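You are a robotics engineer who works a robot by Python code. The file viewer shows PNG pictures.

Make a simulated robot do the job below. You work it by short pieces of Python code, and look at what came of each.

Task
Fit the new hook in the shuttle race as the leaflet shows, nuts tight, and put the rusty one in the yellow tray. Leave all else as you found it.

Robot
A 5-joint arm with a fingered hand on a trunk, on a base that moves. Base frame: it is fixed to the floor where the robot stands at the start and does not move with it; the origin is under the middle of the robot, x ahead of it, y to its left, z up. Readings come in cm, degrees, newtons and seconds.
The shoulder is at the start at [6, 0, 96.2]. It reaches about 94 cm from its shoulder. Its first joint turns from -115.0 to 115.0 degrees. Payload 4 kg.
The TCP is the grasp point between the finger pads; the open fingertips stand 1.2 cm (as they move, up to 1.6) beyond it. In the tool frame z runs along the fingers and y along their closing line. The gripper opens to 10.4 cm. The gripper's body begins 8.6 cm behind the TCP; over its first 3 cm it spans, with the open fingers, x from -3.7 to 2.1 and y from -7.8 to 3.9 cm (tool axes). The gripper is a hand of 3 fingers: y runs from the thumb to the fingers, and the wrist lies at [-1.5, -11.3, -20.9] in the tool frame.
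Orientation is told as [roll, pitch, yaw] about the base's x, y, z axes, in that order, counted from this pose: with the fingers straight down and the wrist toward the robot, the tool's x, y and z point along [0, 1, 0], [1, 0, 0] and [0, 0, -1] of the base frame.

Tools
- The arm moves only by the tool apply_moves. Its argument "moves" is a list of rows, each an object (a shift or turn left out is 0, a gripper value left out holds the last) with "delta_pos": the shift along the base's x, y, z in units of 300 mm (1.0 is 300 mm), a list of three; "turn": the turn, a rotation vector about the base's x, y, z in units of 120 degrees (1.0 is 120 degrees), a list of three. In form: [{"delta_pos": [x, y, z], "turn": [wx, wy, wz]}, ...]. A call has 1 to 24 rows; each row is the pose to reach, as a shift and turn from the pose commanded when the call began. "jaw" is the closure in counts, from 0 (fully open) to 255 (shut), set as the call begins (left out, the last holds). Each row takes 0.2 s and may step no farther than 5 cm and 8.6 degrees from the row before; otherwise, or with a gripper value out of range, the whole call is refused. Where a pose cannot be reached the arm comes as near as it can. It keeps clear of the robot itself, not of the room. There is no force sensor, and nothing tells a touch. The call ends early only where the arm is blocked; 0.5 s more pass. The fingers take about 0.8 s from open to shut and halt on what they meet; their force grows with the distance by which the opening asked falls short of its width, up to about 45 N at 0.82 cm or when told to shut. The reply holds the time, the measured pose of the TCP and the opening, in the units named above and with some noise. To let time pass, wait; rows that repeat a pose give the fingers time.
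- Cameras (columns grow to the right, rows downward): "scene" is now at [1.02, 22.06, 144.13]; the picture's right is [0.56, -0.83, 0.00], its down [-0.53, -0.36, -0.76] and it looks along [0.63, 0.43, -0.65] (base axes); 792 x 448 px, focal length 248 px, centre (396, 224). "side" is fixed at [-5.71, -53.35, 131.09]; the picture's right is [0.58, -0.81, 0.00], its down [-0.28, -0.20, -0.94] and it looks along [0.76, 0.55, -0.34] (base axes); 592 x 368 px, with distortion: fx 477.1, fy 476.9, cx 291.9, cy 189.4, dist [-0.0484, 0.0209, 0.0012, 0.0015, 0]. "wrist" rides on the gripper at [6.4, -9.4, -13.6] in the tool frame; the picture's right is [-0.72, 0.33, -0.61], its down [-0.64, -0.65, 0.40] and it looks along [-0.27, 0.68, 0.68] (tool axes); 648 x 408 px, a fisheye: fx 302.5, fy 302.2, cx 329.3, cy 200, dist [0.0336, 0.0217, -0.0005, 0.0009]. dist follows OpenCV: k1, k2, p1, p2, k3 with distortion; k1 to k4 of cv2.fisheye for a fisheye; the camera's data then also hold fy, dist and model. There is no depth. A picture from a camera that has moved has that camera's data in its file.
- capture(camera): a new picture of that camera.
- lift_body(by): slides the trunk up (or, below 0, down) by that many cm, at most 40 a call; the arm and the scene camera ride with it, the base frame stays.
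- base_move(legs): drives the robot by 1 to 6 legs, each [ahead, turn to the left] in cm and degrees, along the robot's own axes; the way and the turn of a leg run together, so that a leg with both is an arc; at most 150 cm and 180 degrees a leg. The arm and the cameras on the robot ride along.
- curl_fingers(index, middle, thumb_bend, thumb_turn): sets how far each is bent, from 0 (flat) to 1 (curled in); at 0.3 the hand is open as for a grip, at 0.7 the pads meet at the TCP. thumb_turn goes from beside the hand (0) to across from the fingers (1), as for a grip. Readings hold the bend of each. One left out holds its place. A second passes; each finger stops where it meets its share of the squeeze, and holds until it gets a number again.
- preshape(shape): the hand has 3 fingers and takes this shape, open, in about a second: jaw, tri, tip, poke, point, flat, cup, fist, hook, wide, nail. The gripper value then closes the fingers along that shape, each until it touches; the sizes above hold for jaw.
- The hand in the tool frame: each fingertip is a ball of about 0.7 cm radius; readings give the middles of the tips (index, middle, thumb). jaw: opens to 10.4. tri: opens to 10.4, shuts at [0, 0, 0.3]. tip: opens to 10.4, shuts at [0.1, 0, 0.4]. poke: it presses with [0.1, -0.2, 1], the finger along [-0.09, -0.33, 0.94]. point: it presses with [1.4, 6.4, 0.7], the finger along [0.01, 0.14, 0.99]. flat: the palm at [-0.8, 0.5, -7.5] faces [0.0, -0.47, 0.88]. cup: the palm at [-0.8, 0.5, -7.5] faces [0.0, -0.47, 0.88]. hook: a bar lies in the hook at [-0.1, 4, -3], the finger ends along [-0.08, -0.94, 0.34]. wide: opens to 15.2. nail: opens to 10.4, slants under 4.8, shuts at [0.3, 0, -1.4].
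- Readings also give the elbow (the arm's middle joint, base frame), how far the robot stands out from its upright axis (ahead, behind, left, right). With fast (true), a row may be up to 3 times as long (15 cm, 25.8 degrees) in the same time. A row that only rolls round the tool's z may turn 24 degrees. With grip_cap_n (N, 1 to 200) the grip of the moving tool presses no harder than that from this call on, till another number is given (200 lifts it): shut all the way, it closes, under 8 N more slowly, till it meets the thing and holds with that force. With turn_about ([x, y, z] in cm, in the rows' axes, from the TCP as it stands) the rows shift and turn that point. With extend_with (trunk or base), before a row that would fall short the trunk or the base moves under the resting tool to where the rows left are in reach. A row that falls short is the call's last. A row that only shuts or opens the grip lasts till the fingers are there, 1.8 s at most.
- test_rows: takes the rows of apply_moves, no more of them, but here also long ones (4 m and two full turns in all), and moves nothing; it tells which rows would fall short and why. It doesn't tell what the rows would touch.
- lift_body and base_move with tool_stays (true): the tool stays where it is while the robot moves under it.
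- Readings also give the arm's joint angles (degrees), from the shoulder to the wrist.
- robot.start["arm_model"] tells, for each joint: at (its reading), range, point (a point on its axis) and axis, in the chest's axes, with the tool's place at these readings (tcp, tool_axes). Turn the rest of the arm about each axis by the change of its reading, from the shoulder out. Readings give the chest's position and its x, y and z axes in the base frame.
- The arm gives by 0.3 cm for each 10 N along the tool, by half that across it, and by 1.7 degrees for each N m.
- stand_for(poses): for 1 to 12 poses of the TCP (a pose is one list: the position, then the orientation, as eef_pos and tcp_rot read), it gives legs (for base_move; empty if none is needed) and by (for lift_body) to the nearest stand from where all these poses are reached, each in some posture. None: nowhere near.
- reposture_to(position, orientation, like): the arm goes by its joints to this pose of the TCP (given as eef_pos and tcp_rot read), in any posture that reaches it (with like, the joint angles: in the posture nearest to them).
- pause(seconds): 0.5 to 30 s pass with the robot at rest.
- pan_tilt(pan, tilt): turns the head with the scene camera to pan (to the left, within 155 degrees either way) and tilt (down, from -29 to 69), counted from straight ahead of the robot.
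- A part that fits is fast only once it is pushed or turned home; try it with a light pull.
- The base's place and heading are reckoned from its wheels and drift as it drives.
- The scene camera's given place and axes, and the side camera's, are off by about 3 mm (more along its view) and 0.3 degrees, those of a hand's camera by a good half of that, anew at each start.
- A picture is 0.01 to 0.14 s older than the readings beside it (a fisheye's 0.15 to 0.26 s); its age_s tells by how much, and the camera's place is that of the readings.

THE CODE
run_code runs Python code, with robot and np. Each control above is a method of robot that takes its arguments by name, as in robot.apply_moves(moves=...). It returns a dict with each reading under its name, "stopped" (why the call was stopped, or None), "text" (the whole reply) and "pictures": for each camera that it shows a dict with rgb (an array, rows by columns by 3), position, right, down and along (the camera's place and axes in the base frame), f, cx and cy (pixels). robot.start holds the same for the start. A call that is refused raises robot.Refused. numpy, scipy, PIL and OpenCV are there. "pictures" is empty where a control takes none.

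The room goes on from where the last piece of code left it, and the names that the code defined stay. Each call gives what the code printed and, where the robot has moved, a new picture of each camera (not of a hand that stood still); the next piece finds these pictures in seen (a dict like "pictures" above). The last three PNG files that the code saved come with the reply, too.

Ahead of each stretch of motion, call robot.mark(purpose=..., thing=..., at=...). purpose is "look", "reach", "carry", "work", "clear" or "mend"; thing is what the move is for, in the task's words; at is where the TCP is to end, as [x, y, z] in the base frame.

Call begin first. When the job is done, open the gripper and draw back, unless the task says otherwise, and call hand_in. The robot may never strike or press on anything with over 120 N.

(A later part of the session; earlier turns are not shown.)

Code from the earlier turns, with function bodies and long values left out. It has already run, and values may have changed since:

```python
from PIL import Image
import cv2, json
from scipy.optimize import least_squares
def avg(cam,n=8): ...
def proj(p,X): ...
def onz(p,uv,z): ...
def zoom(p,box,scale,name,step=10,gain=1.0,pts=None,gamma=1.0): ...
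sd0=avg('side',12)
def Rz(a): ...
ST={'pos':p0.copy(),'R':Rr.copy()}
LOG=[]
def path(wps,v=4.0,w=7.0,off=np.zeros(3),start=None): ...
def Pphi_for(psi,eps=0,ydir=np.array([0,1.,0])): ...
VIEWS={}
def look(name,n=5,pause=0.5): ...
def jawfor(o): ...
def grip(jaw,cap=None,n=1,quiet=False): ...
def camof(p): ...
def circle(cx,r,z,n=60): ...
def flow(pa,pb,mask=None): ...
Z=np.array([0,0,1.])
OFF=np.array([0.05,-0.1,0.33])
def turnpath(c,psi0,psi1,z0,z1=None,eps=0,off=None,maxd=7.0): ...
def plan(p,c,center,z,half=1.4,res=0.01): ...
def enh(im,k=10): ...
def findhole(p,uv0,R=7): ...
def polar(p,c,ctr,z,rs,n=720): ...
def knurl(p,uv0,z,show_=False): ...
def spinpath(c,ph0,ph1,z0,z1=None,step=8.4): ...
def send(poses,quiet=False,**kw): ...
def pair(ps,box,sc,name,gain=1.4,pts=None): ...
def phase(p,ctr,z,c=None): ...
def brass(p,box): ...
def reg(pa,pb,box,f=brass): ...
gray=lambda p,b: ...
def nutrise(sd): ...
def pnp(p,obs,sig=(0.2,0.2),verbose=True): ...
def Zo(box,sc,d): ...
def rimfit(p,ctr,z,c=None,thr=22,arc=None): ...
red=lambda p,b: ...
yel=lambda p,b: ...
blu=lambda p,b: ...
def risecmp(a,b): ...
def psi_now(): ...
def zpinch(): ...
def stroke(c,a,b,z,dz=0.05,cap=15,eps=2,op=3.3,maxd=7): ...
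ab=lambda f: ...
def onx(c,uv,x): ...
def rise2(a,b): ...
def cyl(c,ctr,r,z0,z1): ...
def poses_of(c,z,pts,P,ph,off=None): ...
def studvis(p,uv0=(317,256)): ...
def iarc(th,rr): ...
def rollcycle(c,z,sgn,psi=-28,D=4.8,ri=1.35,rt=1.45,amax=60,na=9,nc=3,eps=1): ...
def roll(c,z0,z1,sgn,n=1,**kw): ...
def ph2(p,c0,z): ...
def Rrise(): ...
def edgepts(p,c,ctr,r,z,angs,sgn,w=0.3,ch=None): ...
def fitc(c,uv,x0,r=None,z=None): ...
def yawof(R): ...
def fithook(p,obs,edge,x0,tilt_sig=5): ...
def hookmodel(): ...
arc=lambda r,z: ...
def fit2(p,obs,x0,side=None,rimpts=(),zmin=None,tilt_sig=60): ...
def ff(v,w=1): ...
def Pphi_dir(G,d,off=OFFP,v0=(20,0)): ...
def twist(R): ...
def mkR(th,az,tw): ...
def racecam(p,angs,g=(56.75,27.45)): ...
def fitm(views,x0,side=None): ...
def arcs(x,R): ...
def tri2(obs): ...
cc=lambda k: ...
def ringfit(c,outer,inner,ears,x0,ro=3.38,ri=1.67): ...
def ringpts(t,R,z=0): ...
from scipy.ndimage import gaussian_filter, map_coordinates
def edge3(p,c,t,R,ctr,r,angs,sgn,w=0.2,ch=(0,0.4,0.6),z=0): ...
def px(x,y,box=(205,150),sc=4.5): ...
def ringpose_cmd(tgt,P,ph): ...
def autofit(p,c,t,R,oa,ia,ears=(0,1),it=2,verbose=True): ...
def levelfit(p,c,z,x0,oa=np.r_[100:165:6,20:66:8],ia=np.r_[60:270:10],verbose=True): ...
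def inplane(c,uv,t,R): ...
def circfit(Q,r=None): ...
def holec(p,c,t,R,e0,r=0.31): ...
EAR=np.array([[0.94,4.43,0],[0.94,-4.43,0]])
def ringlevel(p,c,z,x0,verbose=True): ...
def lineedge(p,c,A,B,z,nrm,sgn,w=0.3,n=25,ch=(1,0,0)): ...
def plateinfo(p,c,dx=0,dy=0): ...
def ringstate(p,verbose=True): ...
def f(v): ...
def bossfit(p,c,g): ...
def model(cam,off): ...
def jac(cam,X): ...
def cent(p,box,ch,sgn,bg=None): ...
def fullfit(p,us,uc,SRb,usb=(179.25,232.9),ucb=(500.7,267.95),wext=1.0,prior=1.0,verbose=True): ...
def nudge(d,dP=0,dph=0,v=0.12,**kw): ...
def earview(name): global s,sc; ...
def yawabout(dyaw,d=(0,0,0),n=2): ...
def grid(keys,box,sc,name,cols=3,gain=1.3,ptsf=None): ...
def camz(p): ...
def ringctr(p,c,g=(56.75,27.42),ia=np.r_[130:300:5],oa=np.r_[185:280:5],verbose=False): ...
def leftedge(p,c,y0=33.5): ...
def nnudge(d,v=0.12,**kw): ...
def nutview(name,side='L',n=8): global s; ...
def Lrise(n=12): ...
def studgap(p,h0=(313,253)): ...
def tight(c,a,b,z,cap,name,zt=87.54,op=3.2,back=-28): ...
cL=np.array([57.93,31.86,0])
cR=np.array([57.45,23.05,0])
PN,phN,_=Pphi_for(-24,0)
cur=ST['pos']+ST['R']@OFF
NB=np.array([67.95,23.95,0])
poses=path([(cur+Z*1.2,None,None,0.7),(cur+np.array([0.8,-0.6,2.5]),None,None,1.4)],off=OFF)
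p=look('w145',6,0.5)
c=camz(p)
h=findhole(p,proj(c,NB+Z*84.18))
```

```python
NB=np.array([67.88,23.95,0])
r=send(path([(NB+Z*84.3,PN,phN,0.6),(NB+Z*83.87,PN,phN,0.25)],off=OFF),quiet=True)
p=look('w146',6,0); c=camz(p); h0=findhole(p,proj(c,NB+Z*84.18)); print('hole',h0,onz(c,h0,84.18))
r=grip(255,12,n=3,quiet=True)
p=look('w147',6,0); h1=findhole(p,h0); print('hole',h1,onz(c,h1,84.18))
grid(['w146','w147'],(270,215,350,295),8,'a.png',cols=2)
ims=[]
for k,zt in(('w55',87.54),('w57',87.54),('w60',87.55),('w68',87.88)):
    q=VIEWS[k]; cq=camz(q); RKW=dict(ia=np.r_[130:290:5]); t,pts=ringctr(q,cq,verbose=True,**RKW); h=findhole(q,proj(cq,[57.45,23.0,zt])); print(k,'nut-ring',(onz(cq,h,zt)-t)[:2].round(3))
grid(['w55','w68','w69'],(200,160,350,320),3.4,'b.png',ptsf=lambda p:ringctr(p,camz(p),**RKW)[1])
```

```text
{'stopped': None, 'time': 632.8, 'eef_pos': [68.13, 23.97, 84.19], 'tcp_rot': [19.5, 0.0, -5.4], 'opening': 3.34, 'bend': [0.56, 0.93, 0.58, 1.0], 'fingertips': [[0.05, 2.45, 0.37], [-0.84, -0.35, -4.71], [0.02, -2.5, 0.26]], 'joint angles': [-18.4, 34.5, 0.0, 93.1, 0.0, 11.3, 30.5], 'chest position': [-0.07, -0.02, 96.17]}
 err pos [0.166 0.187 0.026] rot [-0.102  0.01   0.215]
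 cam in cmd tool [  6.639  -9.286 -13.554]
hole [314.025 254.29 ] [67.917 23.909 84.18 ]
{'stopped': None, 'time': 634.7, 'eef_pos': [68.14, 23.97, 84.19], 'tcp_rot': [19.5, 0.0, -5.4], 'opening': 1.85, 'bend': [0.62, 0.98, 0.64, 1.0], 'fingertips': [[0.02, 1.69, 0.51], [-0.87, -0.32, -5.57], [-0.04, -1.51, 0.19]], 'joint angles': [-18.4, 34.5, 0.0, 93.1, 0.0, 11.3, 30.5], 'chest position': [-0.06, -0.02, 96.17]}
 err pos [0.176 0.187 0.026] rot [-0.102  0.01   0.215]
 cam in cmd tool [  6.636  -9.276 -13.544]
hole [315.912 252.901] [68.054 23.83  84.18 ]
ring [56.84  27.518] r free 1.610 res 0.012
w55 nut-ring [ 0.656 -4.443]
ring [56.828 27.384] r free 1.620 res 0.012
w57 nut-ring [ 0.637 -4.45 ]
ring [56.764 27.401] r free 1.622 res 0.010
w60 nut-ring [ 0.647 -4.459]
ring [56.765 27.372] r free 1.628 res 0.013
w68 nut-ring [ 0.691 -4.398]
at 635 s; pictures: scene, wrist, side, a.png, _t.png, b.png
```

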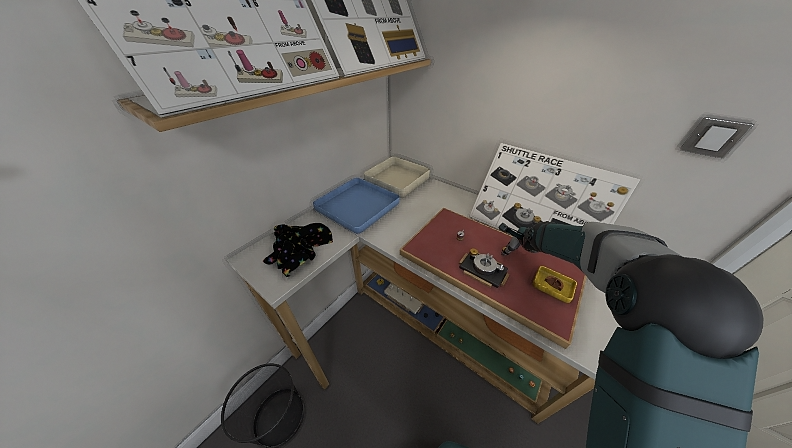

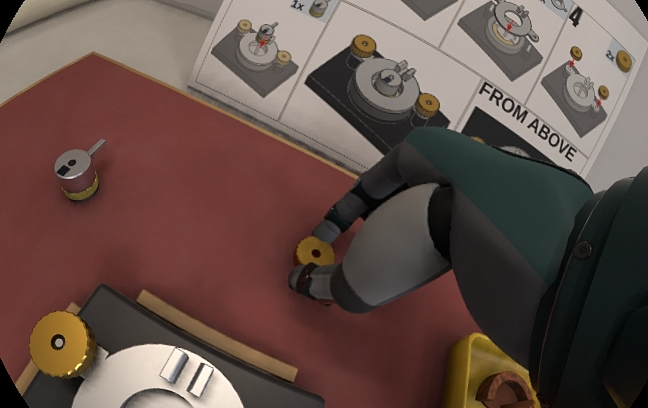

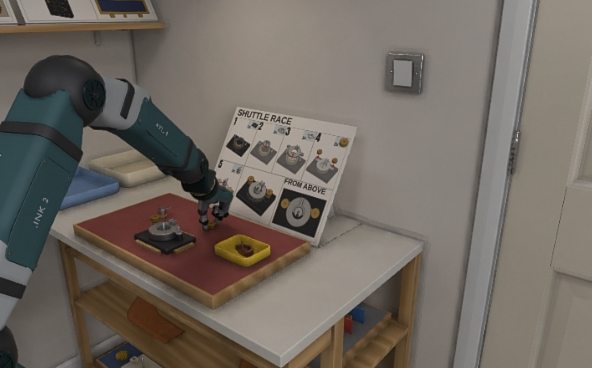

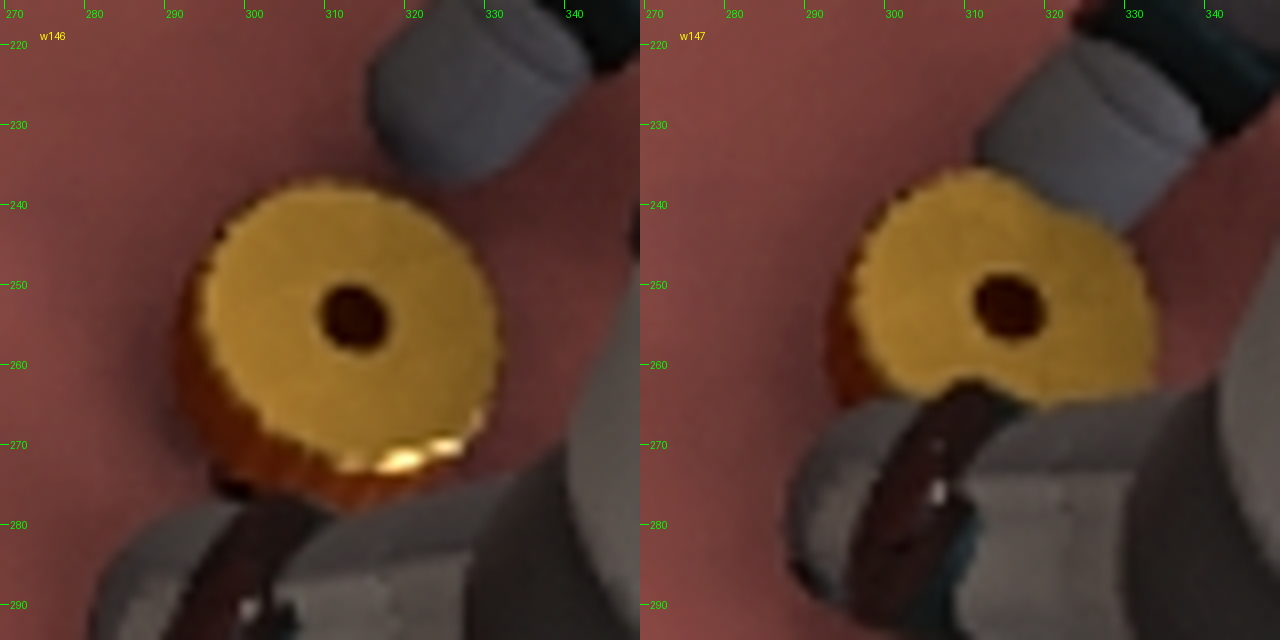

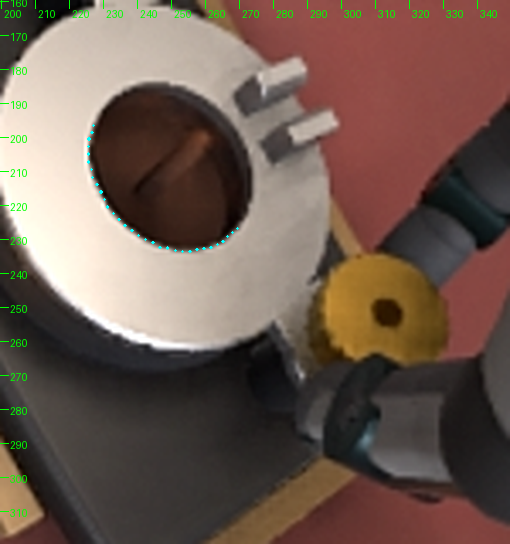

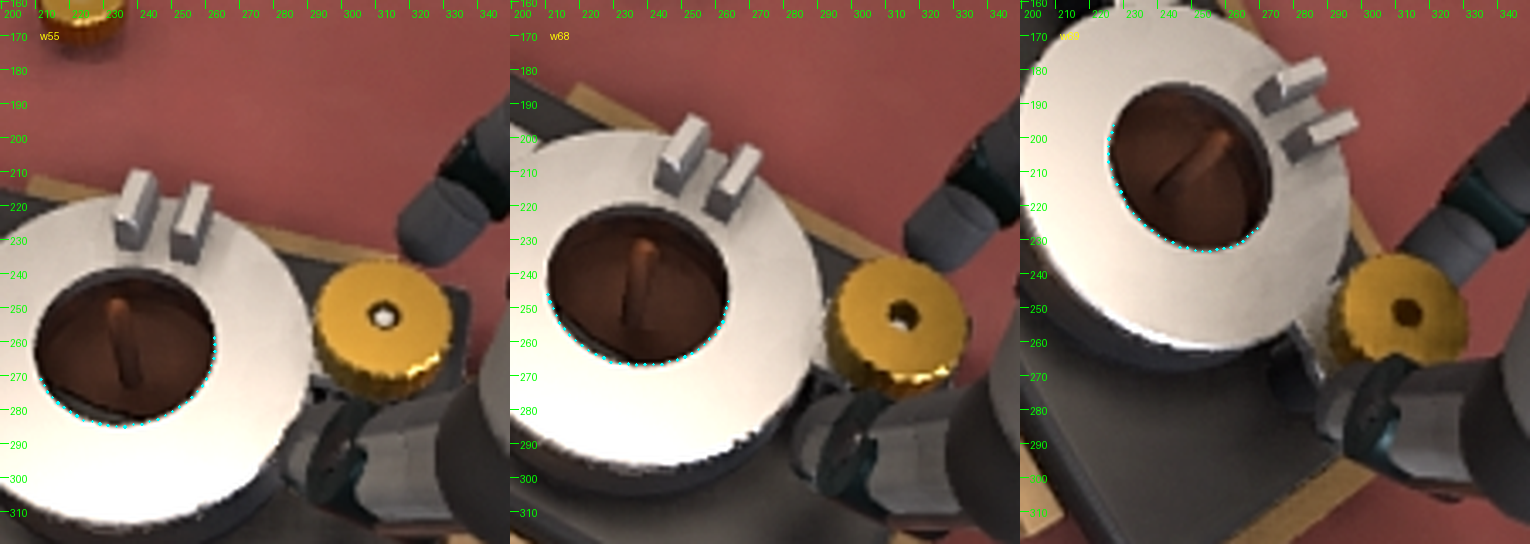

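```python
ze=p['r']['eef_pos'][2]-ST['pos'][2]; c=camof(p)
nw=onz(c,h1,84.18-ze); nT=ST['R'].T@(nw-ST['pos']); print(nT)
SRc=np.array([57.42,22.98,0])
robot.mark(purpose='carry',thing='right nut',at=[57.5,22.9,87.9])
r=send(path([(nw+Z*0.8,PN,phN,0.4),(nw+np.array([-1.5,-0.1,3.8]),PN,phN,1.5),(nw+np.array([-4.5,-0.4,5.6]),PN,phN,1.8),(SRc+np.array([0.8,0,90.0]),PN,phN,1.6),(SRc+Z*89.2,PN,phN,0.5)],off=nT),quiet=True)
p=nutview('w148','R')
def centred(p,h,name,R=26,sc=10):
    M_=np.array([[1/sc,0,h[0]-R],[0,1/sc,h[1]-R]]); im=cv2.warpAffine(p['rgb'],M_,(2*R*sc,2*R*sc),flags=cv2.INTER_CUBIC|cv2.WARP_INVERSE_MAP)
    im=np.clip(im*1.4,0,255).astype(np.uint8)
    for k in range(0,2*R*sc,5*sc): im[k,::4]=(0,255,0); im[::4,k]=(0,255,0)
    return im
Image.fromarray(np.hstack([centred(VIEWS[k],findhole(VIEWS[k],(314,254)),k) for k in('w146','w147','w148')])).save('b.png')
zoom(p,(190,190,370,350),5,'c.png',gain=1.2)
```

```text
[0.049 0.085 0.028]
{'stopped': None, 'time': 638.4, 'eef_pos': [57.37, 23.01, 89.16], 'tcp_rot': [19.8, 0.1, -3.2], 'opening': 1.85, 'bend': [0.62, 1.0, 0.64, 1.0], 'fingertips': [[0.02, 1.69, 0.51], [-0.88, -0.34, -5.87], [-0.04, -1.51, 0.19]], 'joint angles': [-21.0, 15.4, 0.0, 113.9, 0.0, 9.4, 30.9], 'chest position': [-0.06, -0.02, 96.17]}
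 err pos [ 0.038  0.081 -0.05 ] rot [ 0.202  0.089 -0.177]
 cam in cmd tool [  6.502  -9.258 -13.533]
ring [56.706 27.48 ] r free 1.616 res 0.015
hole px [316.   252.99] (free [315.91 252.9 ] ) nut top z 89.15 nut-ring [ 0.711 -4.506]
at 638 s; pictures: scene, wrist, side, a.png, b.png, c.png
```

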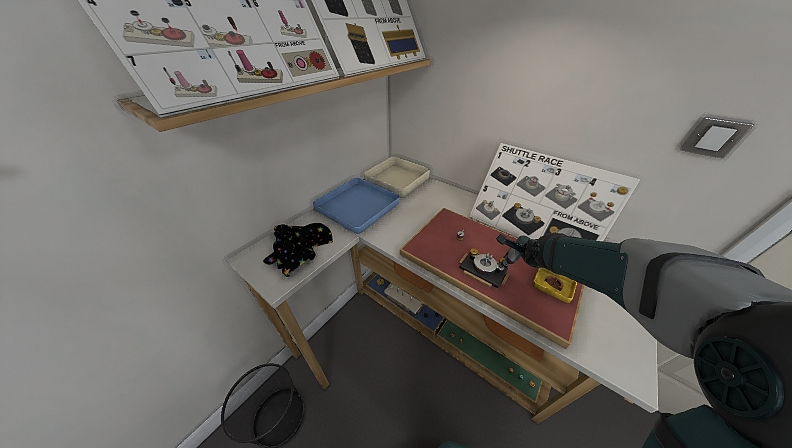

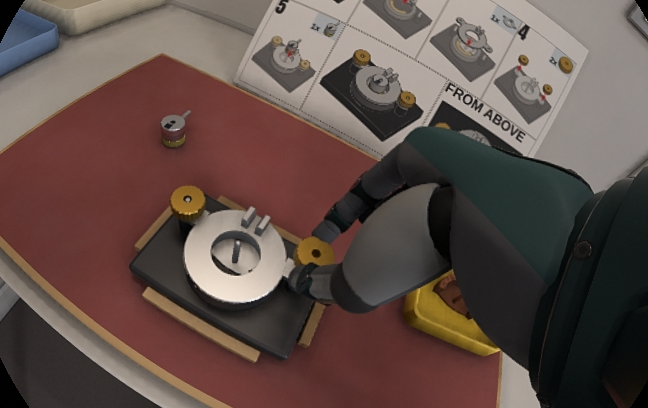

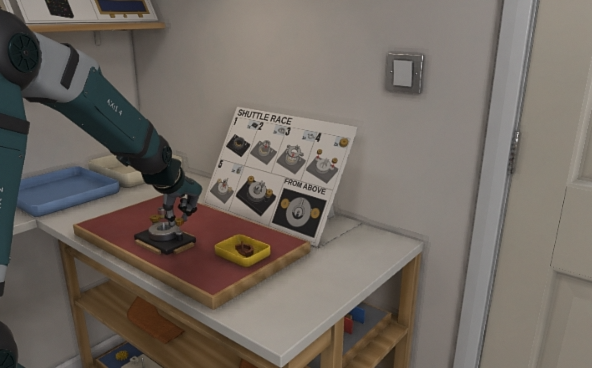

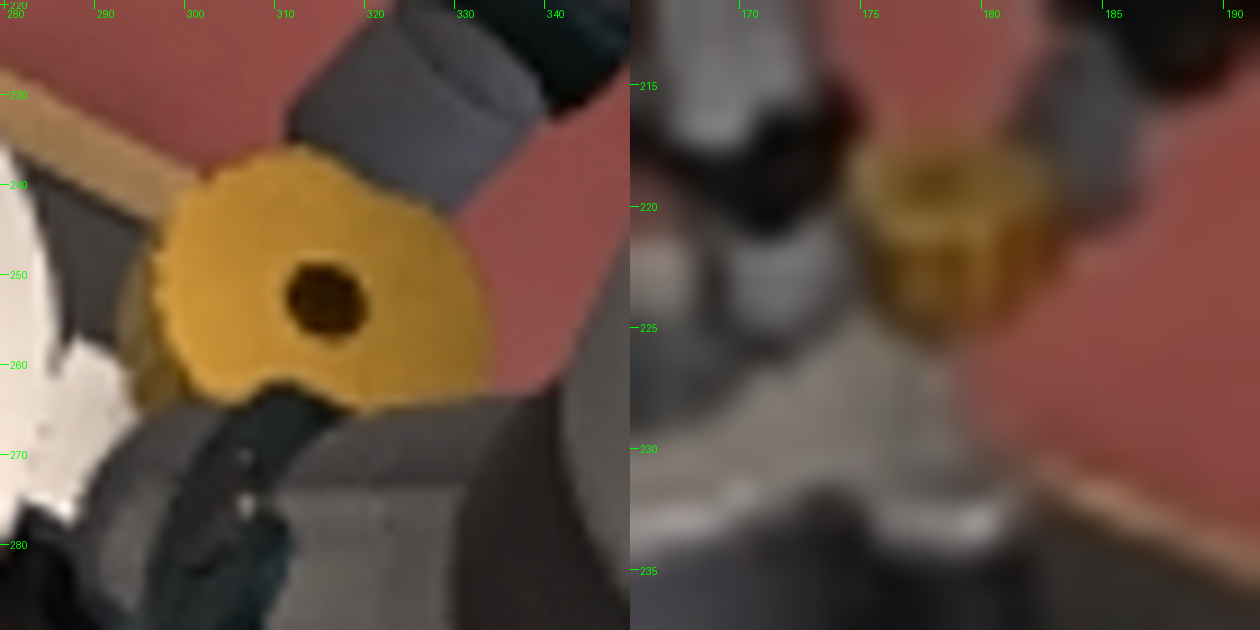

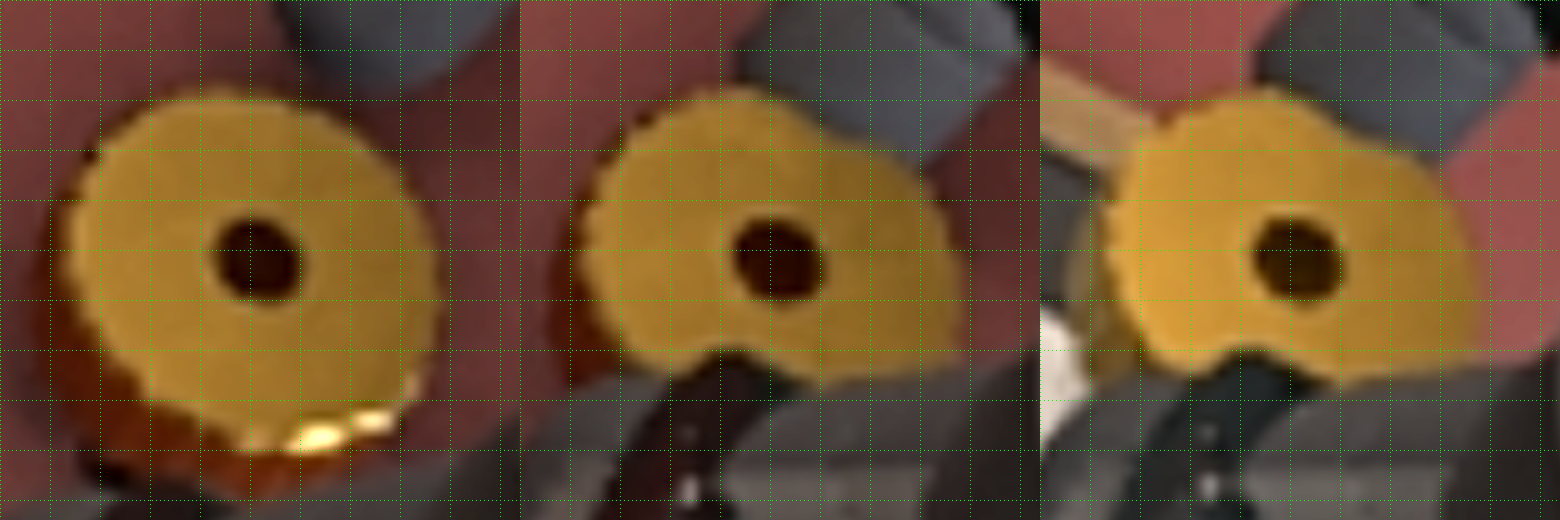

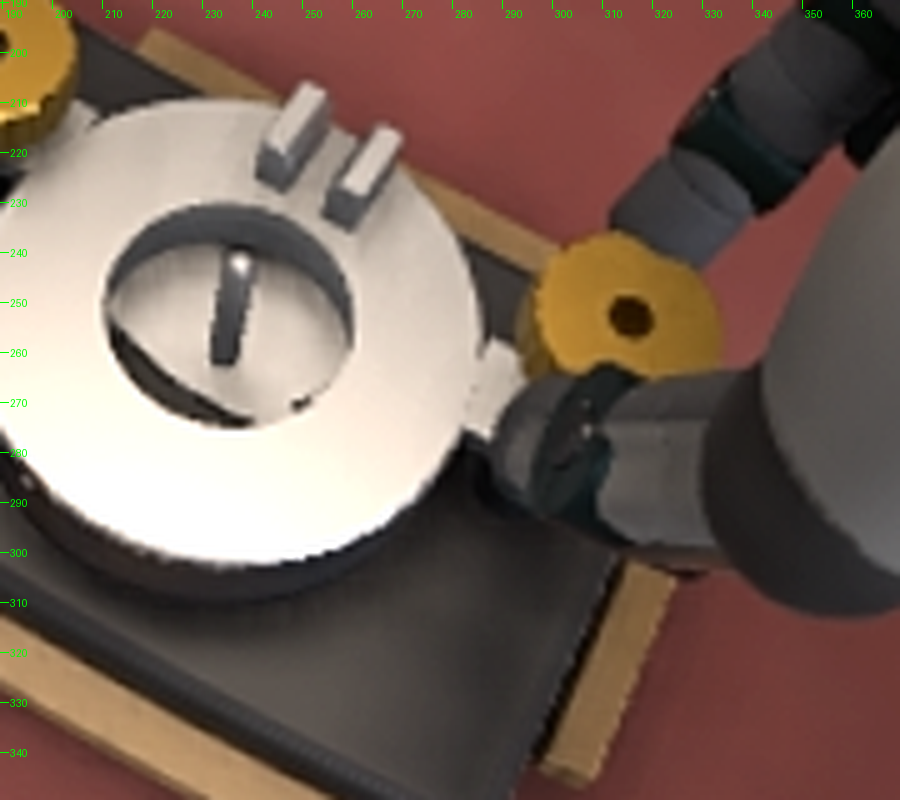

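```python
def plate2(p,c,t,verbose=True):
    "right edge and back edge of the plate, fork heading"
    out=[]
    A=t[:2]+Rz(-3.3)[:2,:2]@np.array([-3.6,-6.07]); B=t[:2]+Rz(-3.3)[:2,:2]@np.array([-0.9,-6.07])
    Q=lineedge(p,c,A,B,84.45,(0,-1),-1,w=0.25,ch=(.33,.33,.33)); out.append(Q)
    A=t[:2]+Rz(-3.3)[:2,:2]@np.array([-4.4,5.0]); B=t[:2]+Rz(-3.3)[:2,:2]@np.array([-4.4,-5.0])
    return out
def frontedge(p,c,t,y0=5,y1=-5.2,x0=-4.3):
    A=t[:2]+Rz(-3.3)[:2,:2]@np.array([x0,y0]); B=t[:2]+Rz(-3.3)[:2,:2]@np.array([x0,y1])
    g=gaussian_filter(p['rgb'].astype(float).mean(2),0.5); ss=np.linspace(-0.6,0.6,61); prof=[]; Y=[]
    for k in np.linspace(0,1,41):
        P0=A+(B-A)*k; X=np.c_[P0[0]+ss,np.full(61,P0[1]),np.full(61,84.45)]; uv=proj(c,X); prof.append(map_coordinates(g,[uv[:,1],uv[:,0]],order=3)); Y.append(P0[1])
    return np.array(prof)
ims=[]
for k in('w57','w68','w148'):
    q=VIEWS[k]; cq=camz(q); t,_=ringctr(q,cq,**RKW)
    im=plan(q,cq,t[:2],84.45,half=7.2,res=0.028); im=np.clip(255*(im/255.)**0.55*1.1,0,255).astype(np.uint8); n_=im.shape[0]
    for x,y in[(x,y) for x in np.arange(-4.2,4.3,0.4) for y in(-6.05,6.05)]+[(x,y) for x in(-4.2,4.2) for y in np.arange(-6,6.1,0.4)]:
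        d=Rz(-3.3)[:2,:2]@np.array([x,y]); cv2.circle(im,(int(round(n_/2-d[1]/0.028)),int(round(n_/2-d[0]/0.028))),1,(0,255,255),-1)
    ims.append(im)
Image.fromarray(np.hstack(ims)).save('a.png')
p=VIEWS['w148']; c=camz(p); t,_=ringctr(p,c,verbose=True,**RKW)
hl=findhole(p,(188,199),6); Lq=onz(c,hl,87.54); d=(Lq-t)[:2]; print('left nut-ring',d,np.linalg.norm(d),'yaw',np.degrees(np.arctan2(d[1],d[0]))-78.02)
for k in('w136','w141','w142','w143','w144'):
    q=VIEWS[k]; cq=camz(q); tq,_=ringctr(q,cq,ia=np.r_[160:300:5]); h=findhole(q,(313,253)); d=(onz(cq,h,87.85 if k=='w136' else 87.54)-tq)[:2]
    a,ra=np.zeros(2),0
    ee=edge3(q,cq,tq,Rz(-3.3),EAR[1],0.8,np.r_[-130:10:8],1,w=0.25); Q=inplane(cq,ee[:,:2],tq,Rz(-3.3)); ve,e2=circfit(Q-EAR[1][:2],0.8); er=(Rz(-3.3)@np.r_[EAR[1][:2]+ve[:2],0])[:2]
    print(k,'L-ring',d.round(3),'earR-ring',er.round(3),round(e2,3),'line yaw %.2f'%(np.degrees(np.arctan2(*(d-er)[::-1]))-90))
```

```text
ring [56.706 27.48 ] r free 1.616 res 0.015
left nut-ring [1.137 4.343] 4.489610609397522 yaw -2.6933714787503504
w136 L-ring [1.175 4.342] earR-ring [ 0.685 -4.434] 0.093 line yaw -3.20
w141 L-ring [1.155 4.306] earR-ring [ 0.554 -4.429] 0.098 line yaw -3.93
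w142 L-ring [1.158 4.306] earR-ring [ 0.574 -4.422] 0.081 line yaw -3.83
w143 L-ring [1.154 4.333] earR-ring [ 0.585 -4.45 ] 0.103 line yaw -3.71
w144 L-ring [1.194 4.31 ] earR-ring [ 0.567 -4.431] 0.109 line yaw -4.10
at 638 s; pictures: a.png
```

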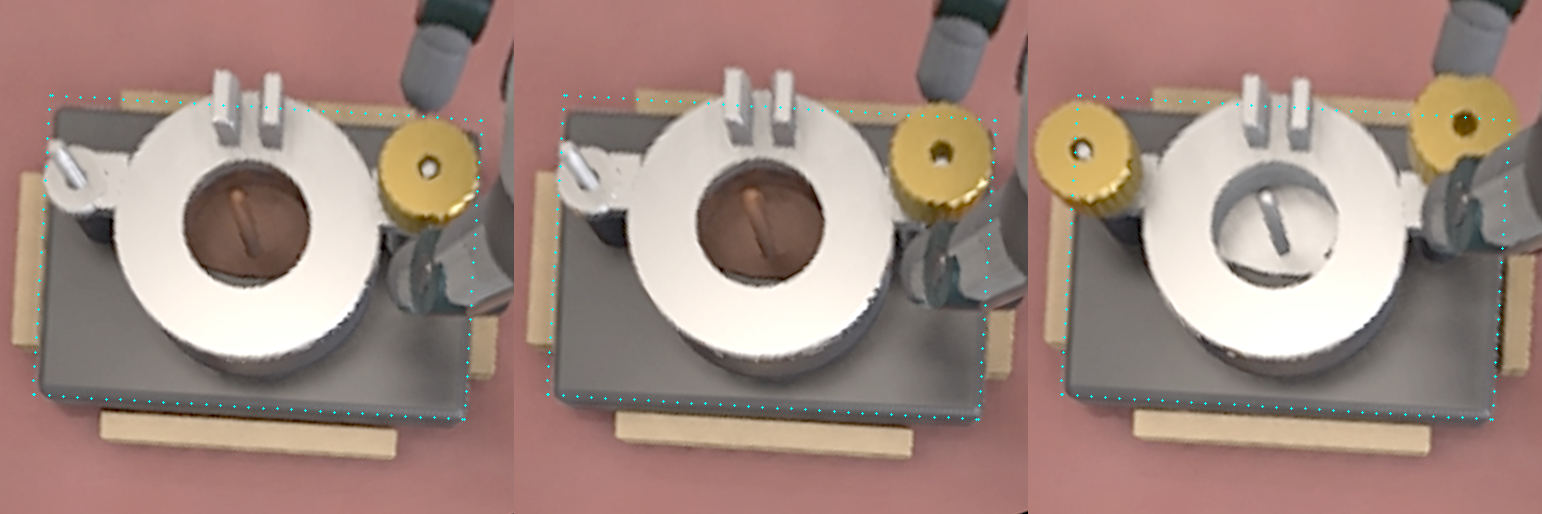

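```python
def platereg(qa,qb):
    "rigid motion of the plate's top from view a to view b (cmd frames)"
    ca,cb=camz(qa),camz(qb); ta,_=ringctr(qa,ca,**RKW); tb,_=ringctr(qb,cb,**RKW); R0=Rz(-3.3)[:2,:2]
    G=[]
    for x in np.arange(-4.55,-3.9,0.04):
        for y in np.arange(-5.9,5.9,0.1): G.append((x,y))
    n1=len(G)
    for x in np.arange(-4.0,-0.2,0.1):
        for y in np.arange(5.6,6.05,0.04): G.append((x,y))
    for x in np.arange(-4.1,-3.3,0.05):
        for y in np.arange(-6.1,-5.7,0.04): G.append((x,y))
    G=np.array(G)@R0.T
    ga=gaussian_filter(np.log(qa['rgb'].astype(float).mean(2)+5),0.6); gb=gaussian_filter(np.log(qb['rgb'].astype(float).mean(2)+5),0.6)
    def samp(g,c,X): uv=proj(c,np.c_[X,np.full(len(X),84.45)]); return map_coordinates(g,[uv[:,1],uv[:,0]],order=1)
    A=samp(ga,ca,G+ta[:2])
    f=lambda v:samp(gb,cb,G@Rz(v[2])[:2,:2].T+tb[:2]+v[:2])*v[4]+v[3]-A
    s_=least_squares(f,[0,0,0,0,1],loss='soft_l1',f_scale=0.05,diff_step=None,x_scale=[.1,.1,1,.1,.1]); return s_.x,ta,tb,np.std(s_.fun)
def rstud(p,verbose=True):
    out=[]
    for k,zt in(('w57',87.54),('w60',87.55),('w61',87.65),('w68',87.88)):
        q=VIEWS[k]; cq=camz(q); nq=onz(cq,findhole(q,proj(cq,[57.45,23.0,zt])),zt)[:2]
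        v,ta,tb,e=platereg(q,p); S=Rz(v[2])[:2,:2]@(nq-ta[:2])+tb[:2]+v[:2]; out.append(S)
        if verbose: print(k,v[:3].round(3),round(e,3),'stud',S.round(3),'rel ring',(S-tb[:2]).round(3))
    return np.mean(out,0)
S=rstud(VIEWS['w148']); print(S)
```

```text
w57 [0.079 0.04  0.008] 0.162 stud [57.422 23.07 ] rel ring [ 0.716 -4.41 ]
w60 [ 0.078  0.031 -0.   ] 0.174 stud [57.431 23.052] rel ring [ 0.725 -4.428]
w61 [0.059 0.025 0.083] 0.111 stud [57.366 23.084] rel ring [ 0.66  -4.396]
w68 [ 0.07   0.032 -0.628] 0.13 stud [57.419 23.107] rel ring [ 0.713 -4.373]
[57.41  23.078]
at 638 s; pictures: none, as the robot has not moved
```

```python
s=avg('side',24)
print('plate shift',reg(sd0,s,(160,236,196,256),gray),'right corner',reg(sd0,s,(184,230,200,246),gray),'boss',reg(sd0,s,(172,235,186,243),gray))
ims=[]
for q in(sd0,s):
    zoom(q,(166,214,192,244),24,'/tmp/_t.png',gain=1.0,gamma=0.6,step=5); ims.append(np.array(Image.open('/tmp/_t.png')))
Image.fromarray(np.hstack(ims)).save('a.png')
print(np.round(brass(sd0,(171,222,187,234))*100).astype(int)); print(np.round(brass(s,(171,215,187,227))*100).astype(int))
print(np.round(sd0['rgb'][232:240,173:186].mean(2)).astype(int)); print(np.round(s['rgb'][232:240,173:186].mean(2)).astype(int))
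```

```text
plate shift [-0.089  0.089] right corner [-0.083  0.084] boss [-0.227  0.078]
[[ 5  3  4  5  5  5  7  8  8  8  8  7  6  6  6  6]
 [ 4  3  2  5  7 10 12 13 15 15 13 12 11  9  7  6]
 [ 3  5  6 11 17 19 22 24 26 26 25 23 17 12  7  6]
 [ 6  7 12 21 29 32 34 38 39 38 40 37 28 17 10  7]
 [ 6 10 19 30 40 45 51 51 51 49 48 45 35 21 11  7]
 [ 6 10 23 36 45 49 51 50 50 52 53 50 45 27 12  7]
 [ 5 10 21 37 43 48 50 46 47 46 51 53 49 27 14  7]
 [ 6  8 16 37 54 62 63 60 66 61 60 53 45 26 13  8]
 [ 6  8 12 26 43 53 54 54 60 58 51 46 37 23 14  8]
 [ 5  6  9 14 22 37 44 45 48 48 42 38 24 18 17 15]
 [ 3  2  5  8 10 21 30 32 29 27 22 20 19 16 14 15]
 [ 1  2  0  3  4  7  8  6  5  4  6  9 15 21 18 18]]
[[ 0  0  2  7  6  6  6  6  7  6  5  3  0 -4 -2 -2]
 [-1  2  2 12 10 10 11 12 12 10  8  4 -2 -3 -3 -2]
 [ 0  0 10 30 23 17 21 23 24 22 20 16  4 -2 -3 -2]
 [ 0  4 16 30 25 30 36 41 40 36 34 25 14  3 -2  0]
 [ 0  4 13 29 28 40 53 61 56 47 44 36 25  9  0  2]
 [ 0  4  5 17 27 40 50 56 53 48 47 43 33 16  4  3]
 [ 0  0  1  8 26 36 42 46 50 46 58 53 41 19  6  5]
 [ 0  0  0  3 21 48 54 60 65 51 63 51 38 13  7  6]
 [ 0  0  0  3 15 47 51 55 62 50 53 40 24 11  7  7]
 [ 0 -1 -1  3 13 36 42 46 50 43 40 24 14  8  6  5]
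 [ 0 -1  0  4  9 18 32 38 33 27 22 14  8  6  6  7]
 [ 2  2  4  4  7 10 13 18 15 14 10  7  6  6  6  6]]
[[ 45  42  71  53  43  46  53  53  59  61  59  76  90]
 [ 34  26  42  59  79 106 120 125  88  58  42  39  45]
 [ 26  20  21  40  49  63  74  76  51  35  34  34  34]
 [ 28  23  19  22  20  27  32  31  23  23  34  36  36]
 [ 30  25  22  21  16  21  26  28  23  22  33  37  38]
 [ 31  26  18  10  16  20  25  29  23  21  30  34  38]
 [ 26  15  10   9  15  20  25  28  24  18  28  36  36]
 [ 14  12  12  12  13  18  24  28  23  18  28  35  36]]
[[ 50  45  62  77  75  71  67  69  73  58  55  78  92]
 [ 33  30  37  76  90  95 101 113  71  46  36  39  53]
 [ 26  20  22  46  57  66  76  69  41  32  36  35  35]
 [ 28  22  20  18  24  30  34  27  19  24  35  35  34]
 [ 29  24  23  16  16  20  26  26  20  23  34  34  35]
 [ 29  21  17  16  15  19  25  27  21  21  31  33  33]
 [ 22  14  12  17  15  18  25  27  21  20  28  32  32]
 [ 15  14  14  15  14  18  24  26  20  19  27  30  31]]
at 638 s; pictures: _t.png, a.png
```

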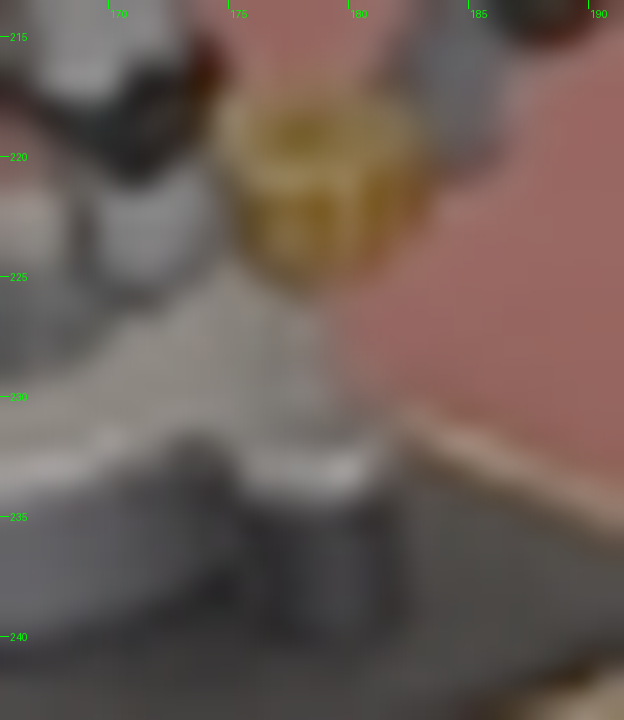

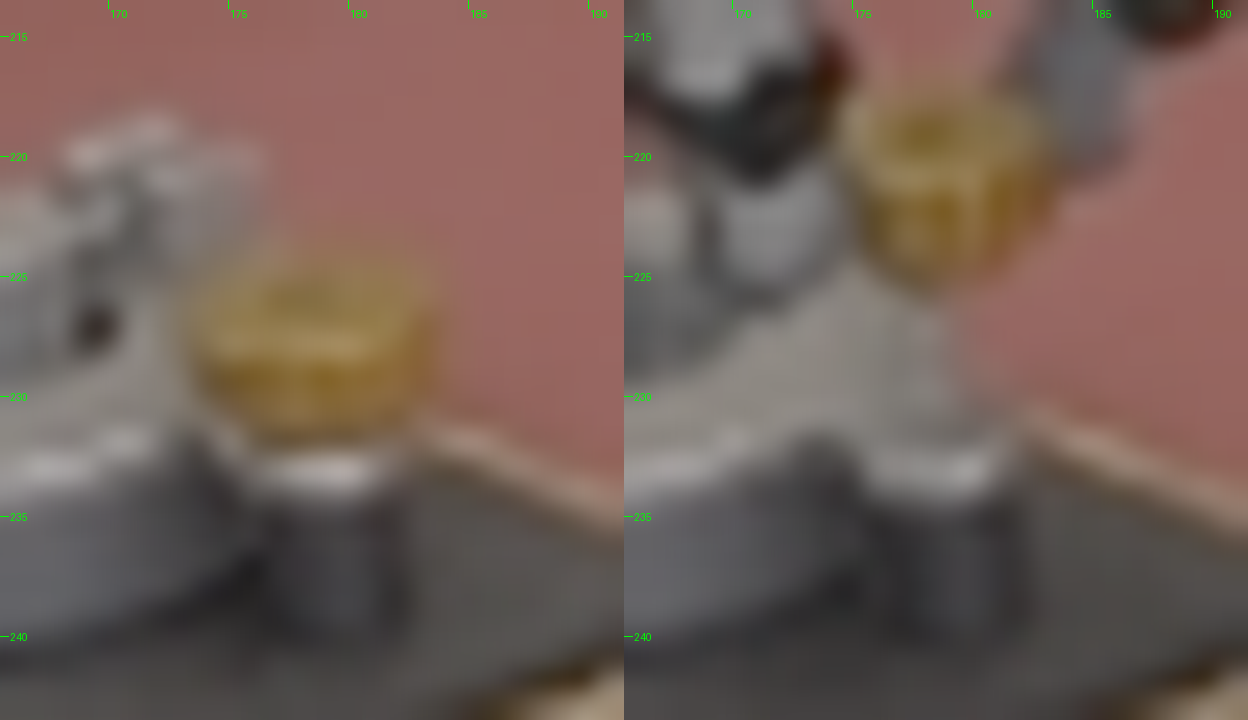

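```python
nnudge([-0.05,0.07,-0.35],v=0.15)
p=nutview('w149','R'); S=rstud(p,False); c=camz(p); ze=p['r']['eef_pos'][2]-p['cmd'][0][2]
print('nut - stud',onz(c,findhole(p,h1),(p['cmd'][0]+p['cmd'][1]@nT)[2]+ze)[:2]-S)
print(np.round(brass(s,(171,217,187,228))*100).astype(int))
```

```text
{'stopped': None, 'time': 639.9, 'eef_pos': [57.56, 23.17, 88.84], 'tcp_rot': [19.8, 0.1, -3.2], 'opening': 1.85, 'bend': [0.62, 1.0, 0.64, 1.0], 'fingertips': [[0.02, 1.69, 0.51], [-0.88, -0.34, -5.87], [-0.04, -1.51, 0.19]], 'joint angles': [-21.0, 15.8, 0.0, 114.0, 0.0, 8.9, 30.9], 'chest position': [-0.07, -0.02, 96.17]}
 err pos [ 0.278  0.171 -0.02 ] rot [ 0.202  0.089 -0.262]
 cam in cmd tool [  6.502  -9.155 -13.565]
ring [56.634 27.541] r free 1.630 res 0.018
hole px [316.01 252.99] (free [315.91 252.9 ] ) nut top z 88.83 nut-ring [ 0.733 -4.498]
nut - stud [ 0.049 -0.092]
[[ 0  1  2 11 11  8 10 10 10  8  6  3  0 -3 -3 -2]
 [ 0  0  3 23 27 16 20 20 20 19 16 13  4  0 -3 -2]
 [ 3  0  9 30 28 27 30 33 35 33 33 26 15  3  2  0]
 [ 4  4 13 29 24 35 50 74 59 46 43 34 24 10  2  2]
 [ 5  0 12 19 25 35 46 56 53 48 47 41 33 15  6  5]
 [ 4  0  2  8 23 33 42 48 47 39 50 50 44 22  8  5]
 [ 0  0 -1  1 15 39 46 53 60 53 58 47 39 15  6  5]
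 [ 0  0 -1  1 11 39 52 54 60 51 52 42 28 11  7  6]
 [ 0 -1 -1  0  9 33 44 49 49 44 41 25 15  9  6  6]
 [ 0 -1  0  3  7 23 40 40 37 35 23 14 10  7  6  6]
 [ 3  2  3  4  6 10 17 19 18 15 10  9  8  6  5  6]]
at 640 s; pictures: scene, wrist, side, _1.png, _2.png, a.png
```

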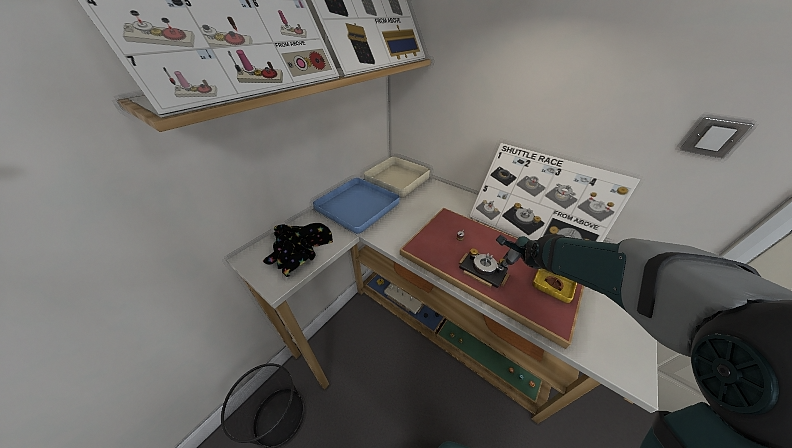

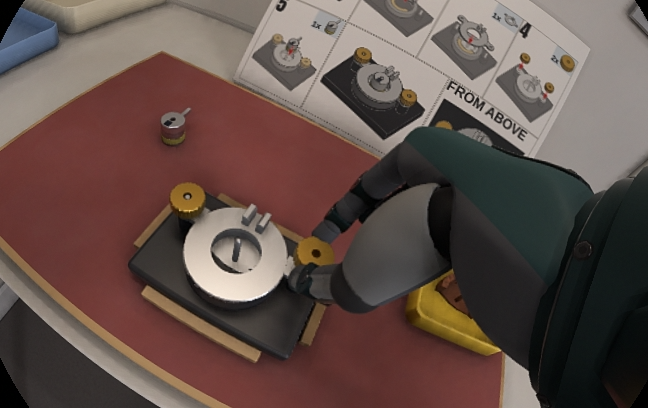

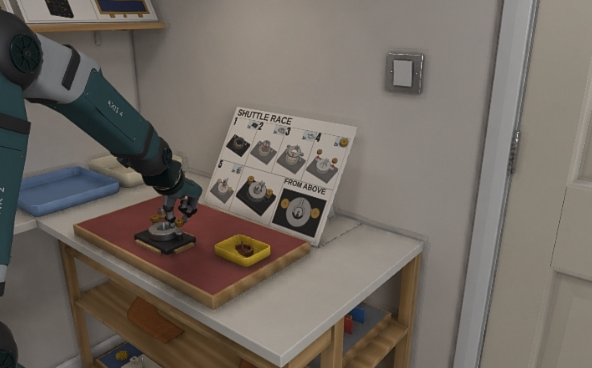

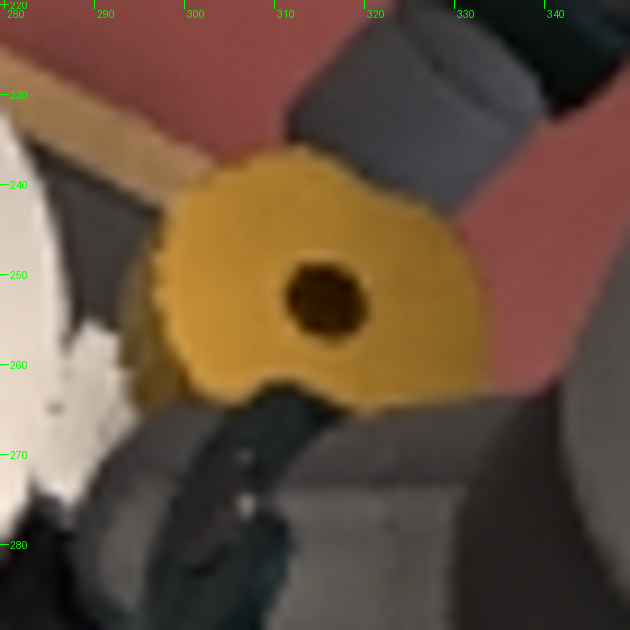

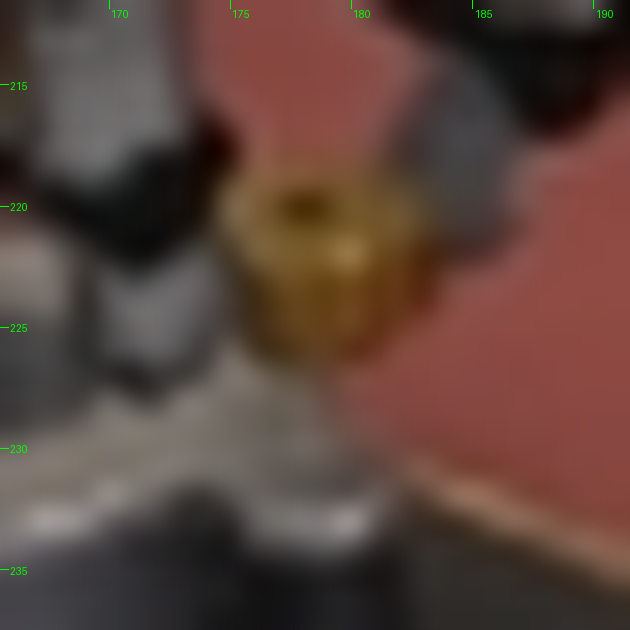

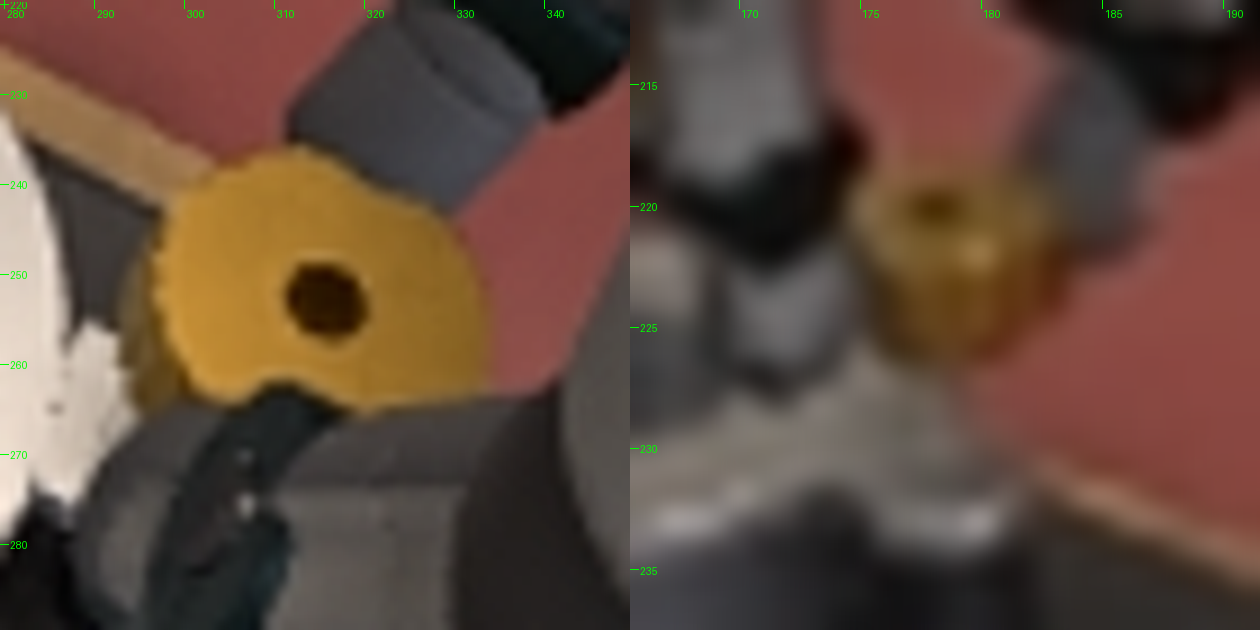

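```python
def roff(p):
    S=rstud(p,False); c=camz(p); ze=p['r']['eef_pos'][2]-p['cmd'][0][2]
    d=onz(c,findhole(p,h1),(p['cmd'][0]+p['cmd'][1]@nT)[2]+ze)[:2]-S; print('nut - stud',d); return d
nnudge([-0.05,0.09,-0.05],v=0.06)
p=nutview('w150','R'); d=roff(p)
print(np.round(brass(s,(171,217,187,228))*100).astype(int))
```

```text
{'stopped': None, 'time': 641.0, 'eef_pos': [57.34, 23.14, 88.87], 'tcp_rot': [19.6, 0.0, -2.9], 'opening': 1.85, 'bend': [0.62, 1.0, 0.64, 1.0], 'fingertips': [[0.02, 1.69, 0.51], [-0.88, -0.34, -5.87], [-0.04, -1.51, 0.19]], 'joint angles': [-21.1, 15.8, 0.0, 114.0, 0.0, 8.9, 30.6], 'chest position': [-0.07, -0.02, 96.17]}
 err pos [0.108 0.051 0.06 ] rot [-0.003  0.    -0.065]
 cam in cmd tool [  6.581  -9.275 -13.547]
ring [56.673 27.539] r free 1.626 res 0.014
hole px [316.   252.98] (free [315.91 252.9 ] ) nut top z 88.86 nut-ring [ 0.644 -4.406]
nut - stud [-0.012 -0.045]
[[ 1  0  2  9  7  9  9  9  8  7  6  2 -2 -3 -3 -2]
 [ 0  0 10 20 12 15 18 19 18 15 16  8  0 -3 -3 -2]
 [-5  5 14 27 20 25 29 31 31 30 28 19  6  0 -2  0]
 [ 0  4 17 31 27 37 53 65 48 43 38 27 14  3 -2  1]
 [ 0  0 10 21 28 40 54 57 51 48 44 37 24  7  2  3]
 [ 0  3  4 15 29 41 47 50 49 42 46 46 30 10  6  4]
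 [ 0  0  1  8 29 42 48 51 57 55 57 49 25  8  7  5]
 [ 1  0  0  3 26 49 55 60 64 51 51 39 18  8  6  6]
 [ 0  0  1  5 23 46 50 54 57 43 39 24 13  7  6  6]
 [ 0  0  1  6 15 33 38 40 41 36 24 13  9  7  6  6]
 [ 0  2  4  5  8 15 20 19 20 16 11  8  6  6  6  6]]
at 641 s; pictures: scene, wrist, side, _1.png, _2.png, a.png
```

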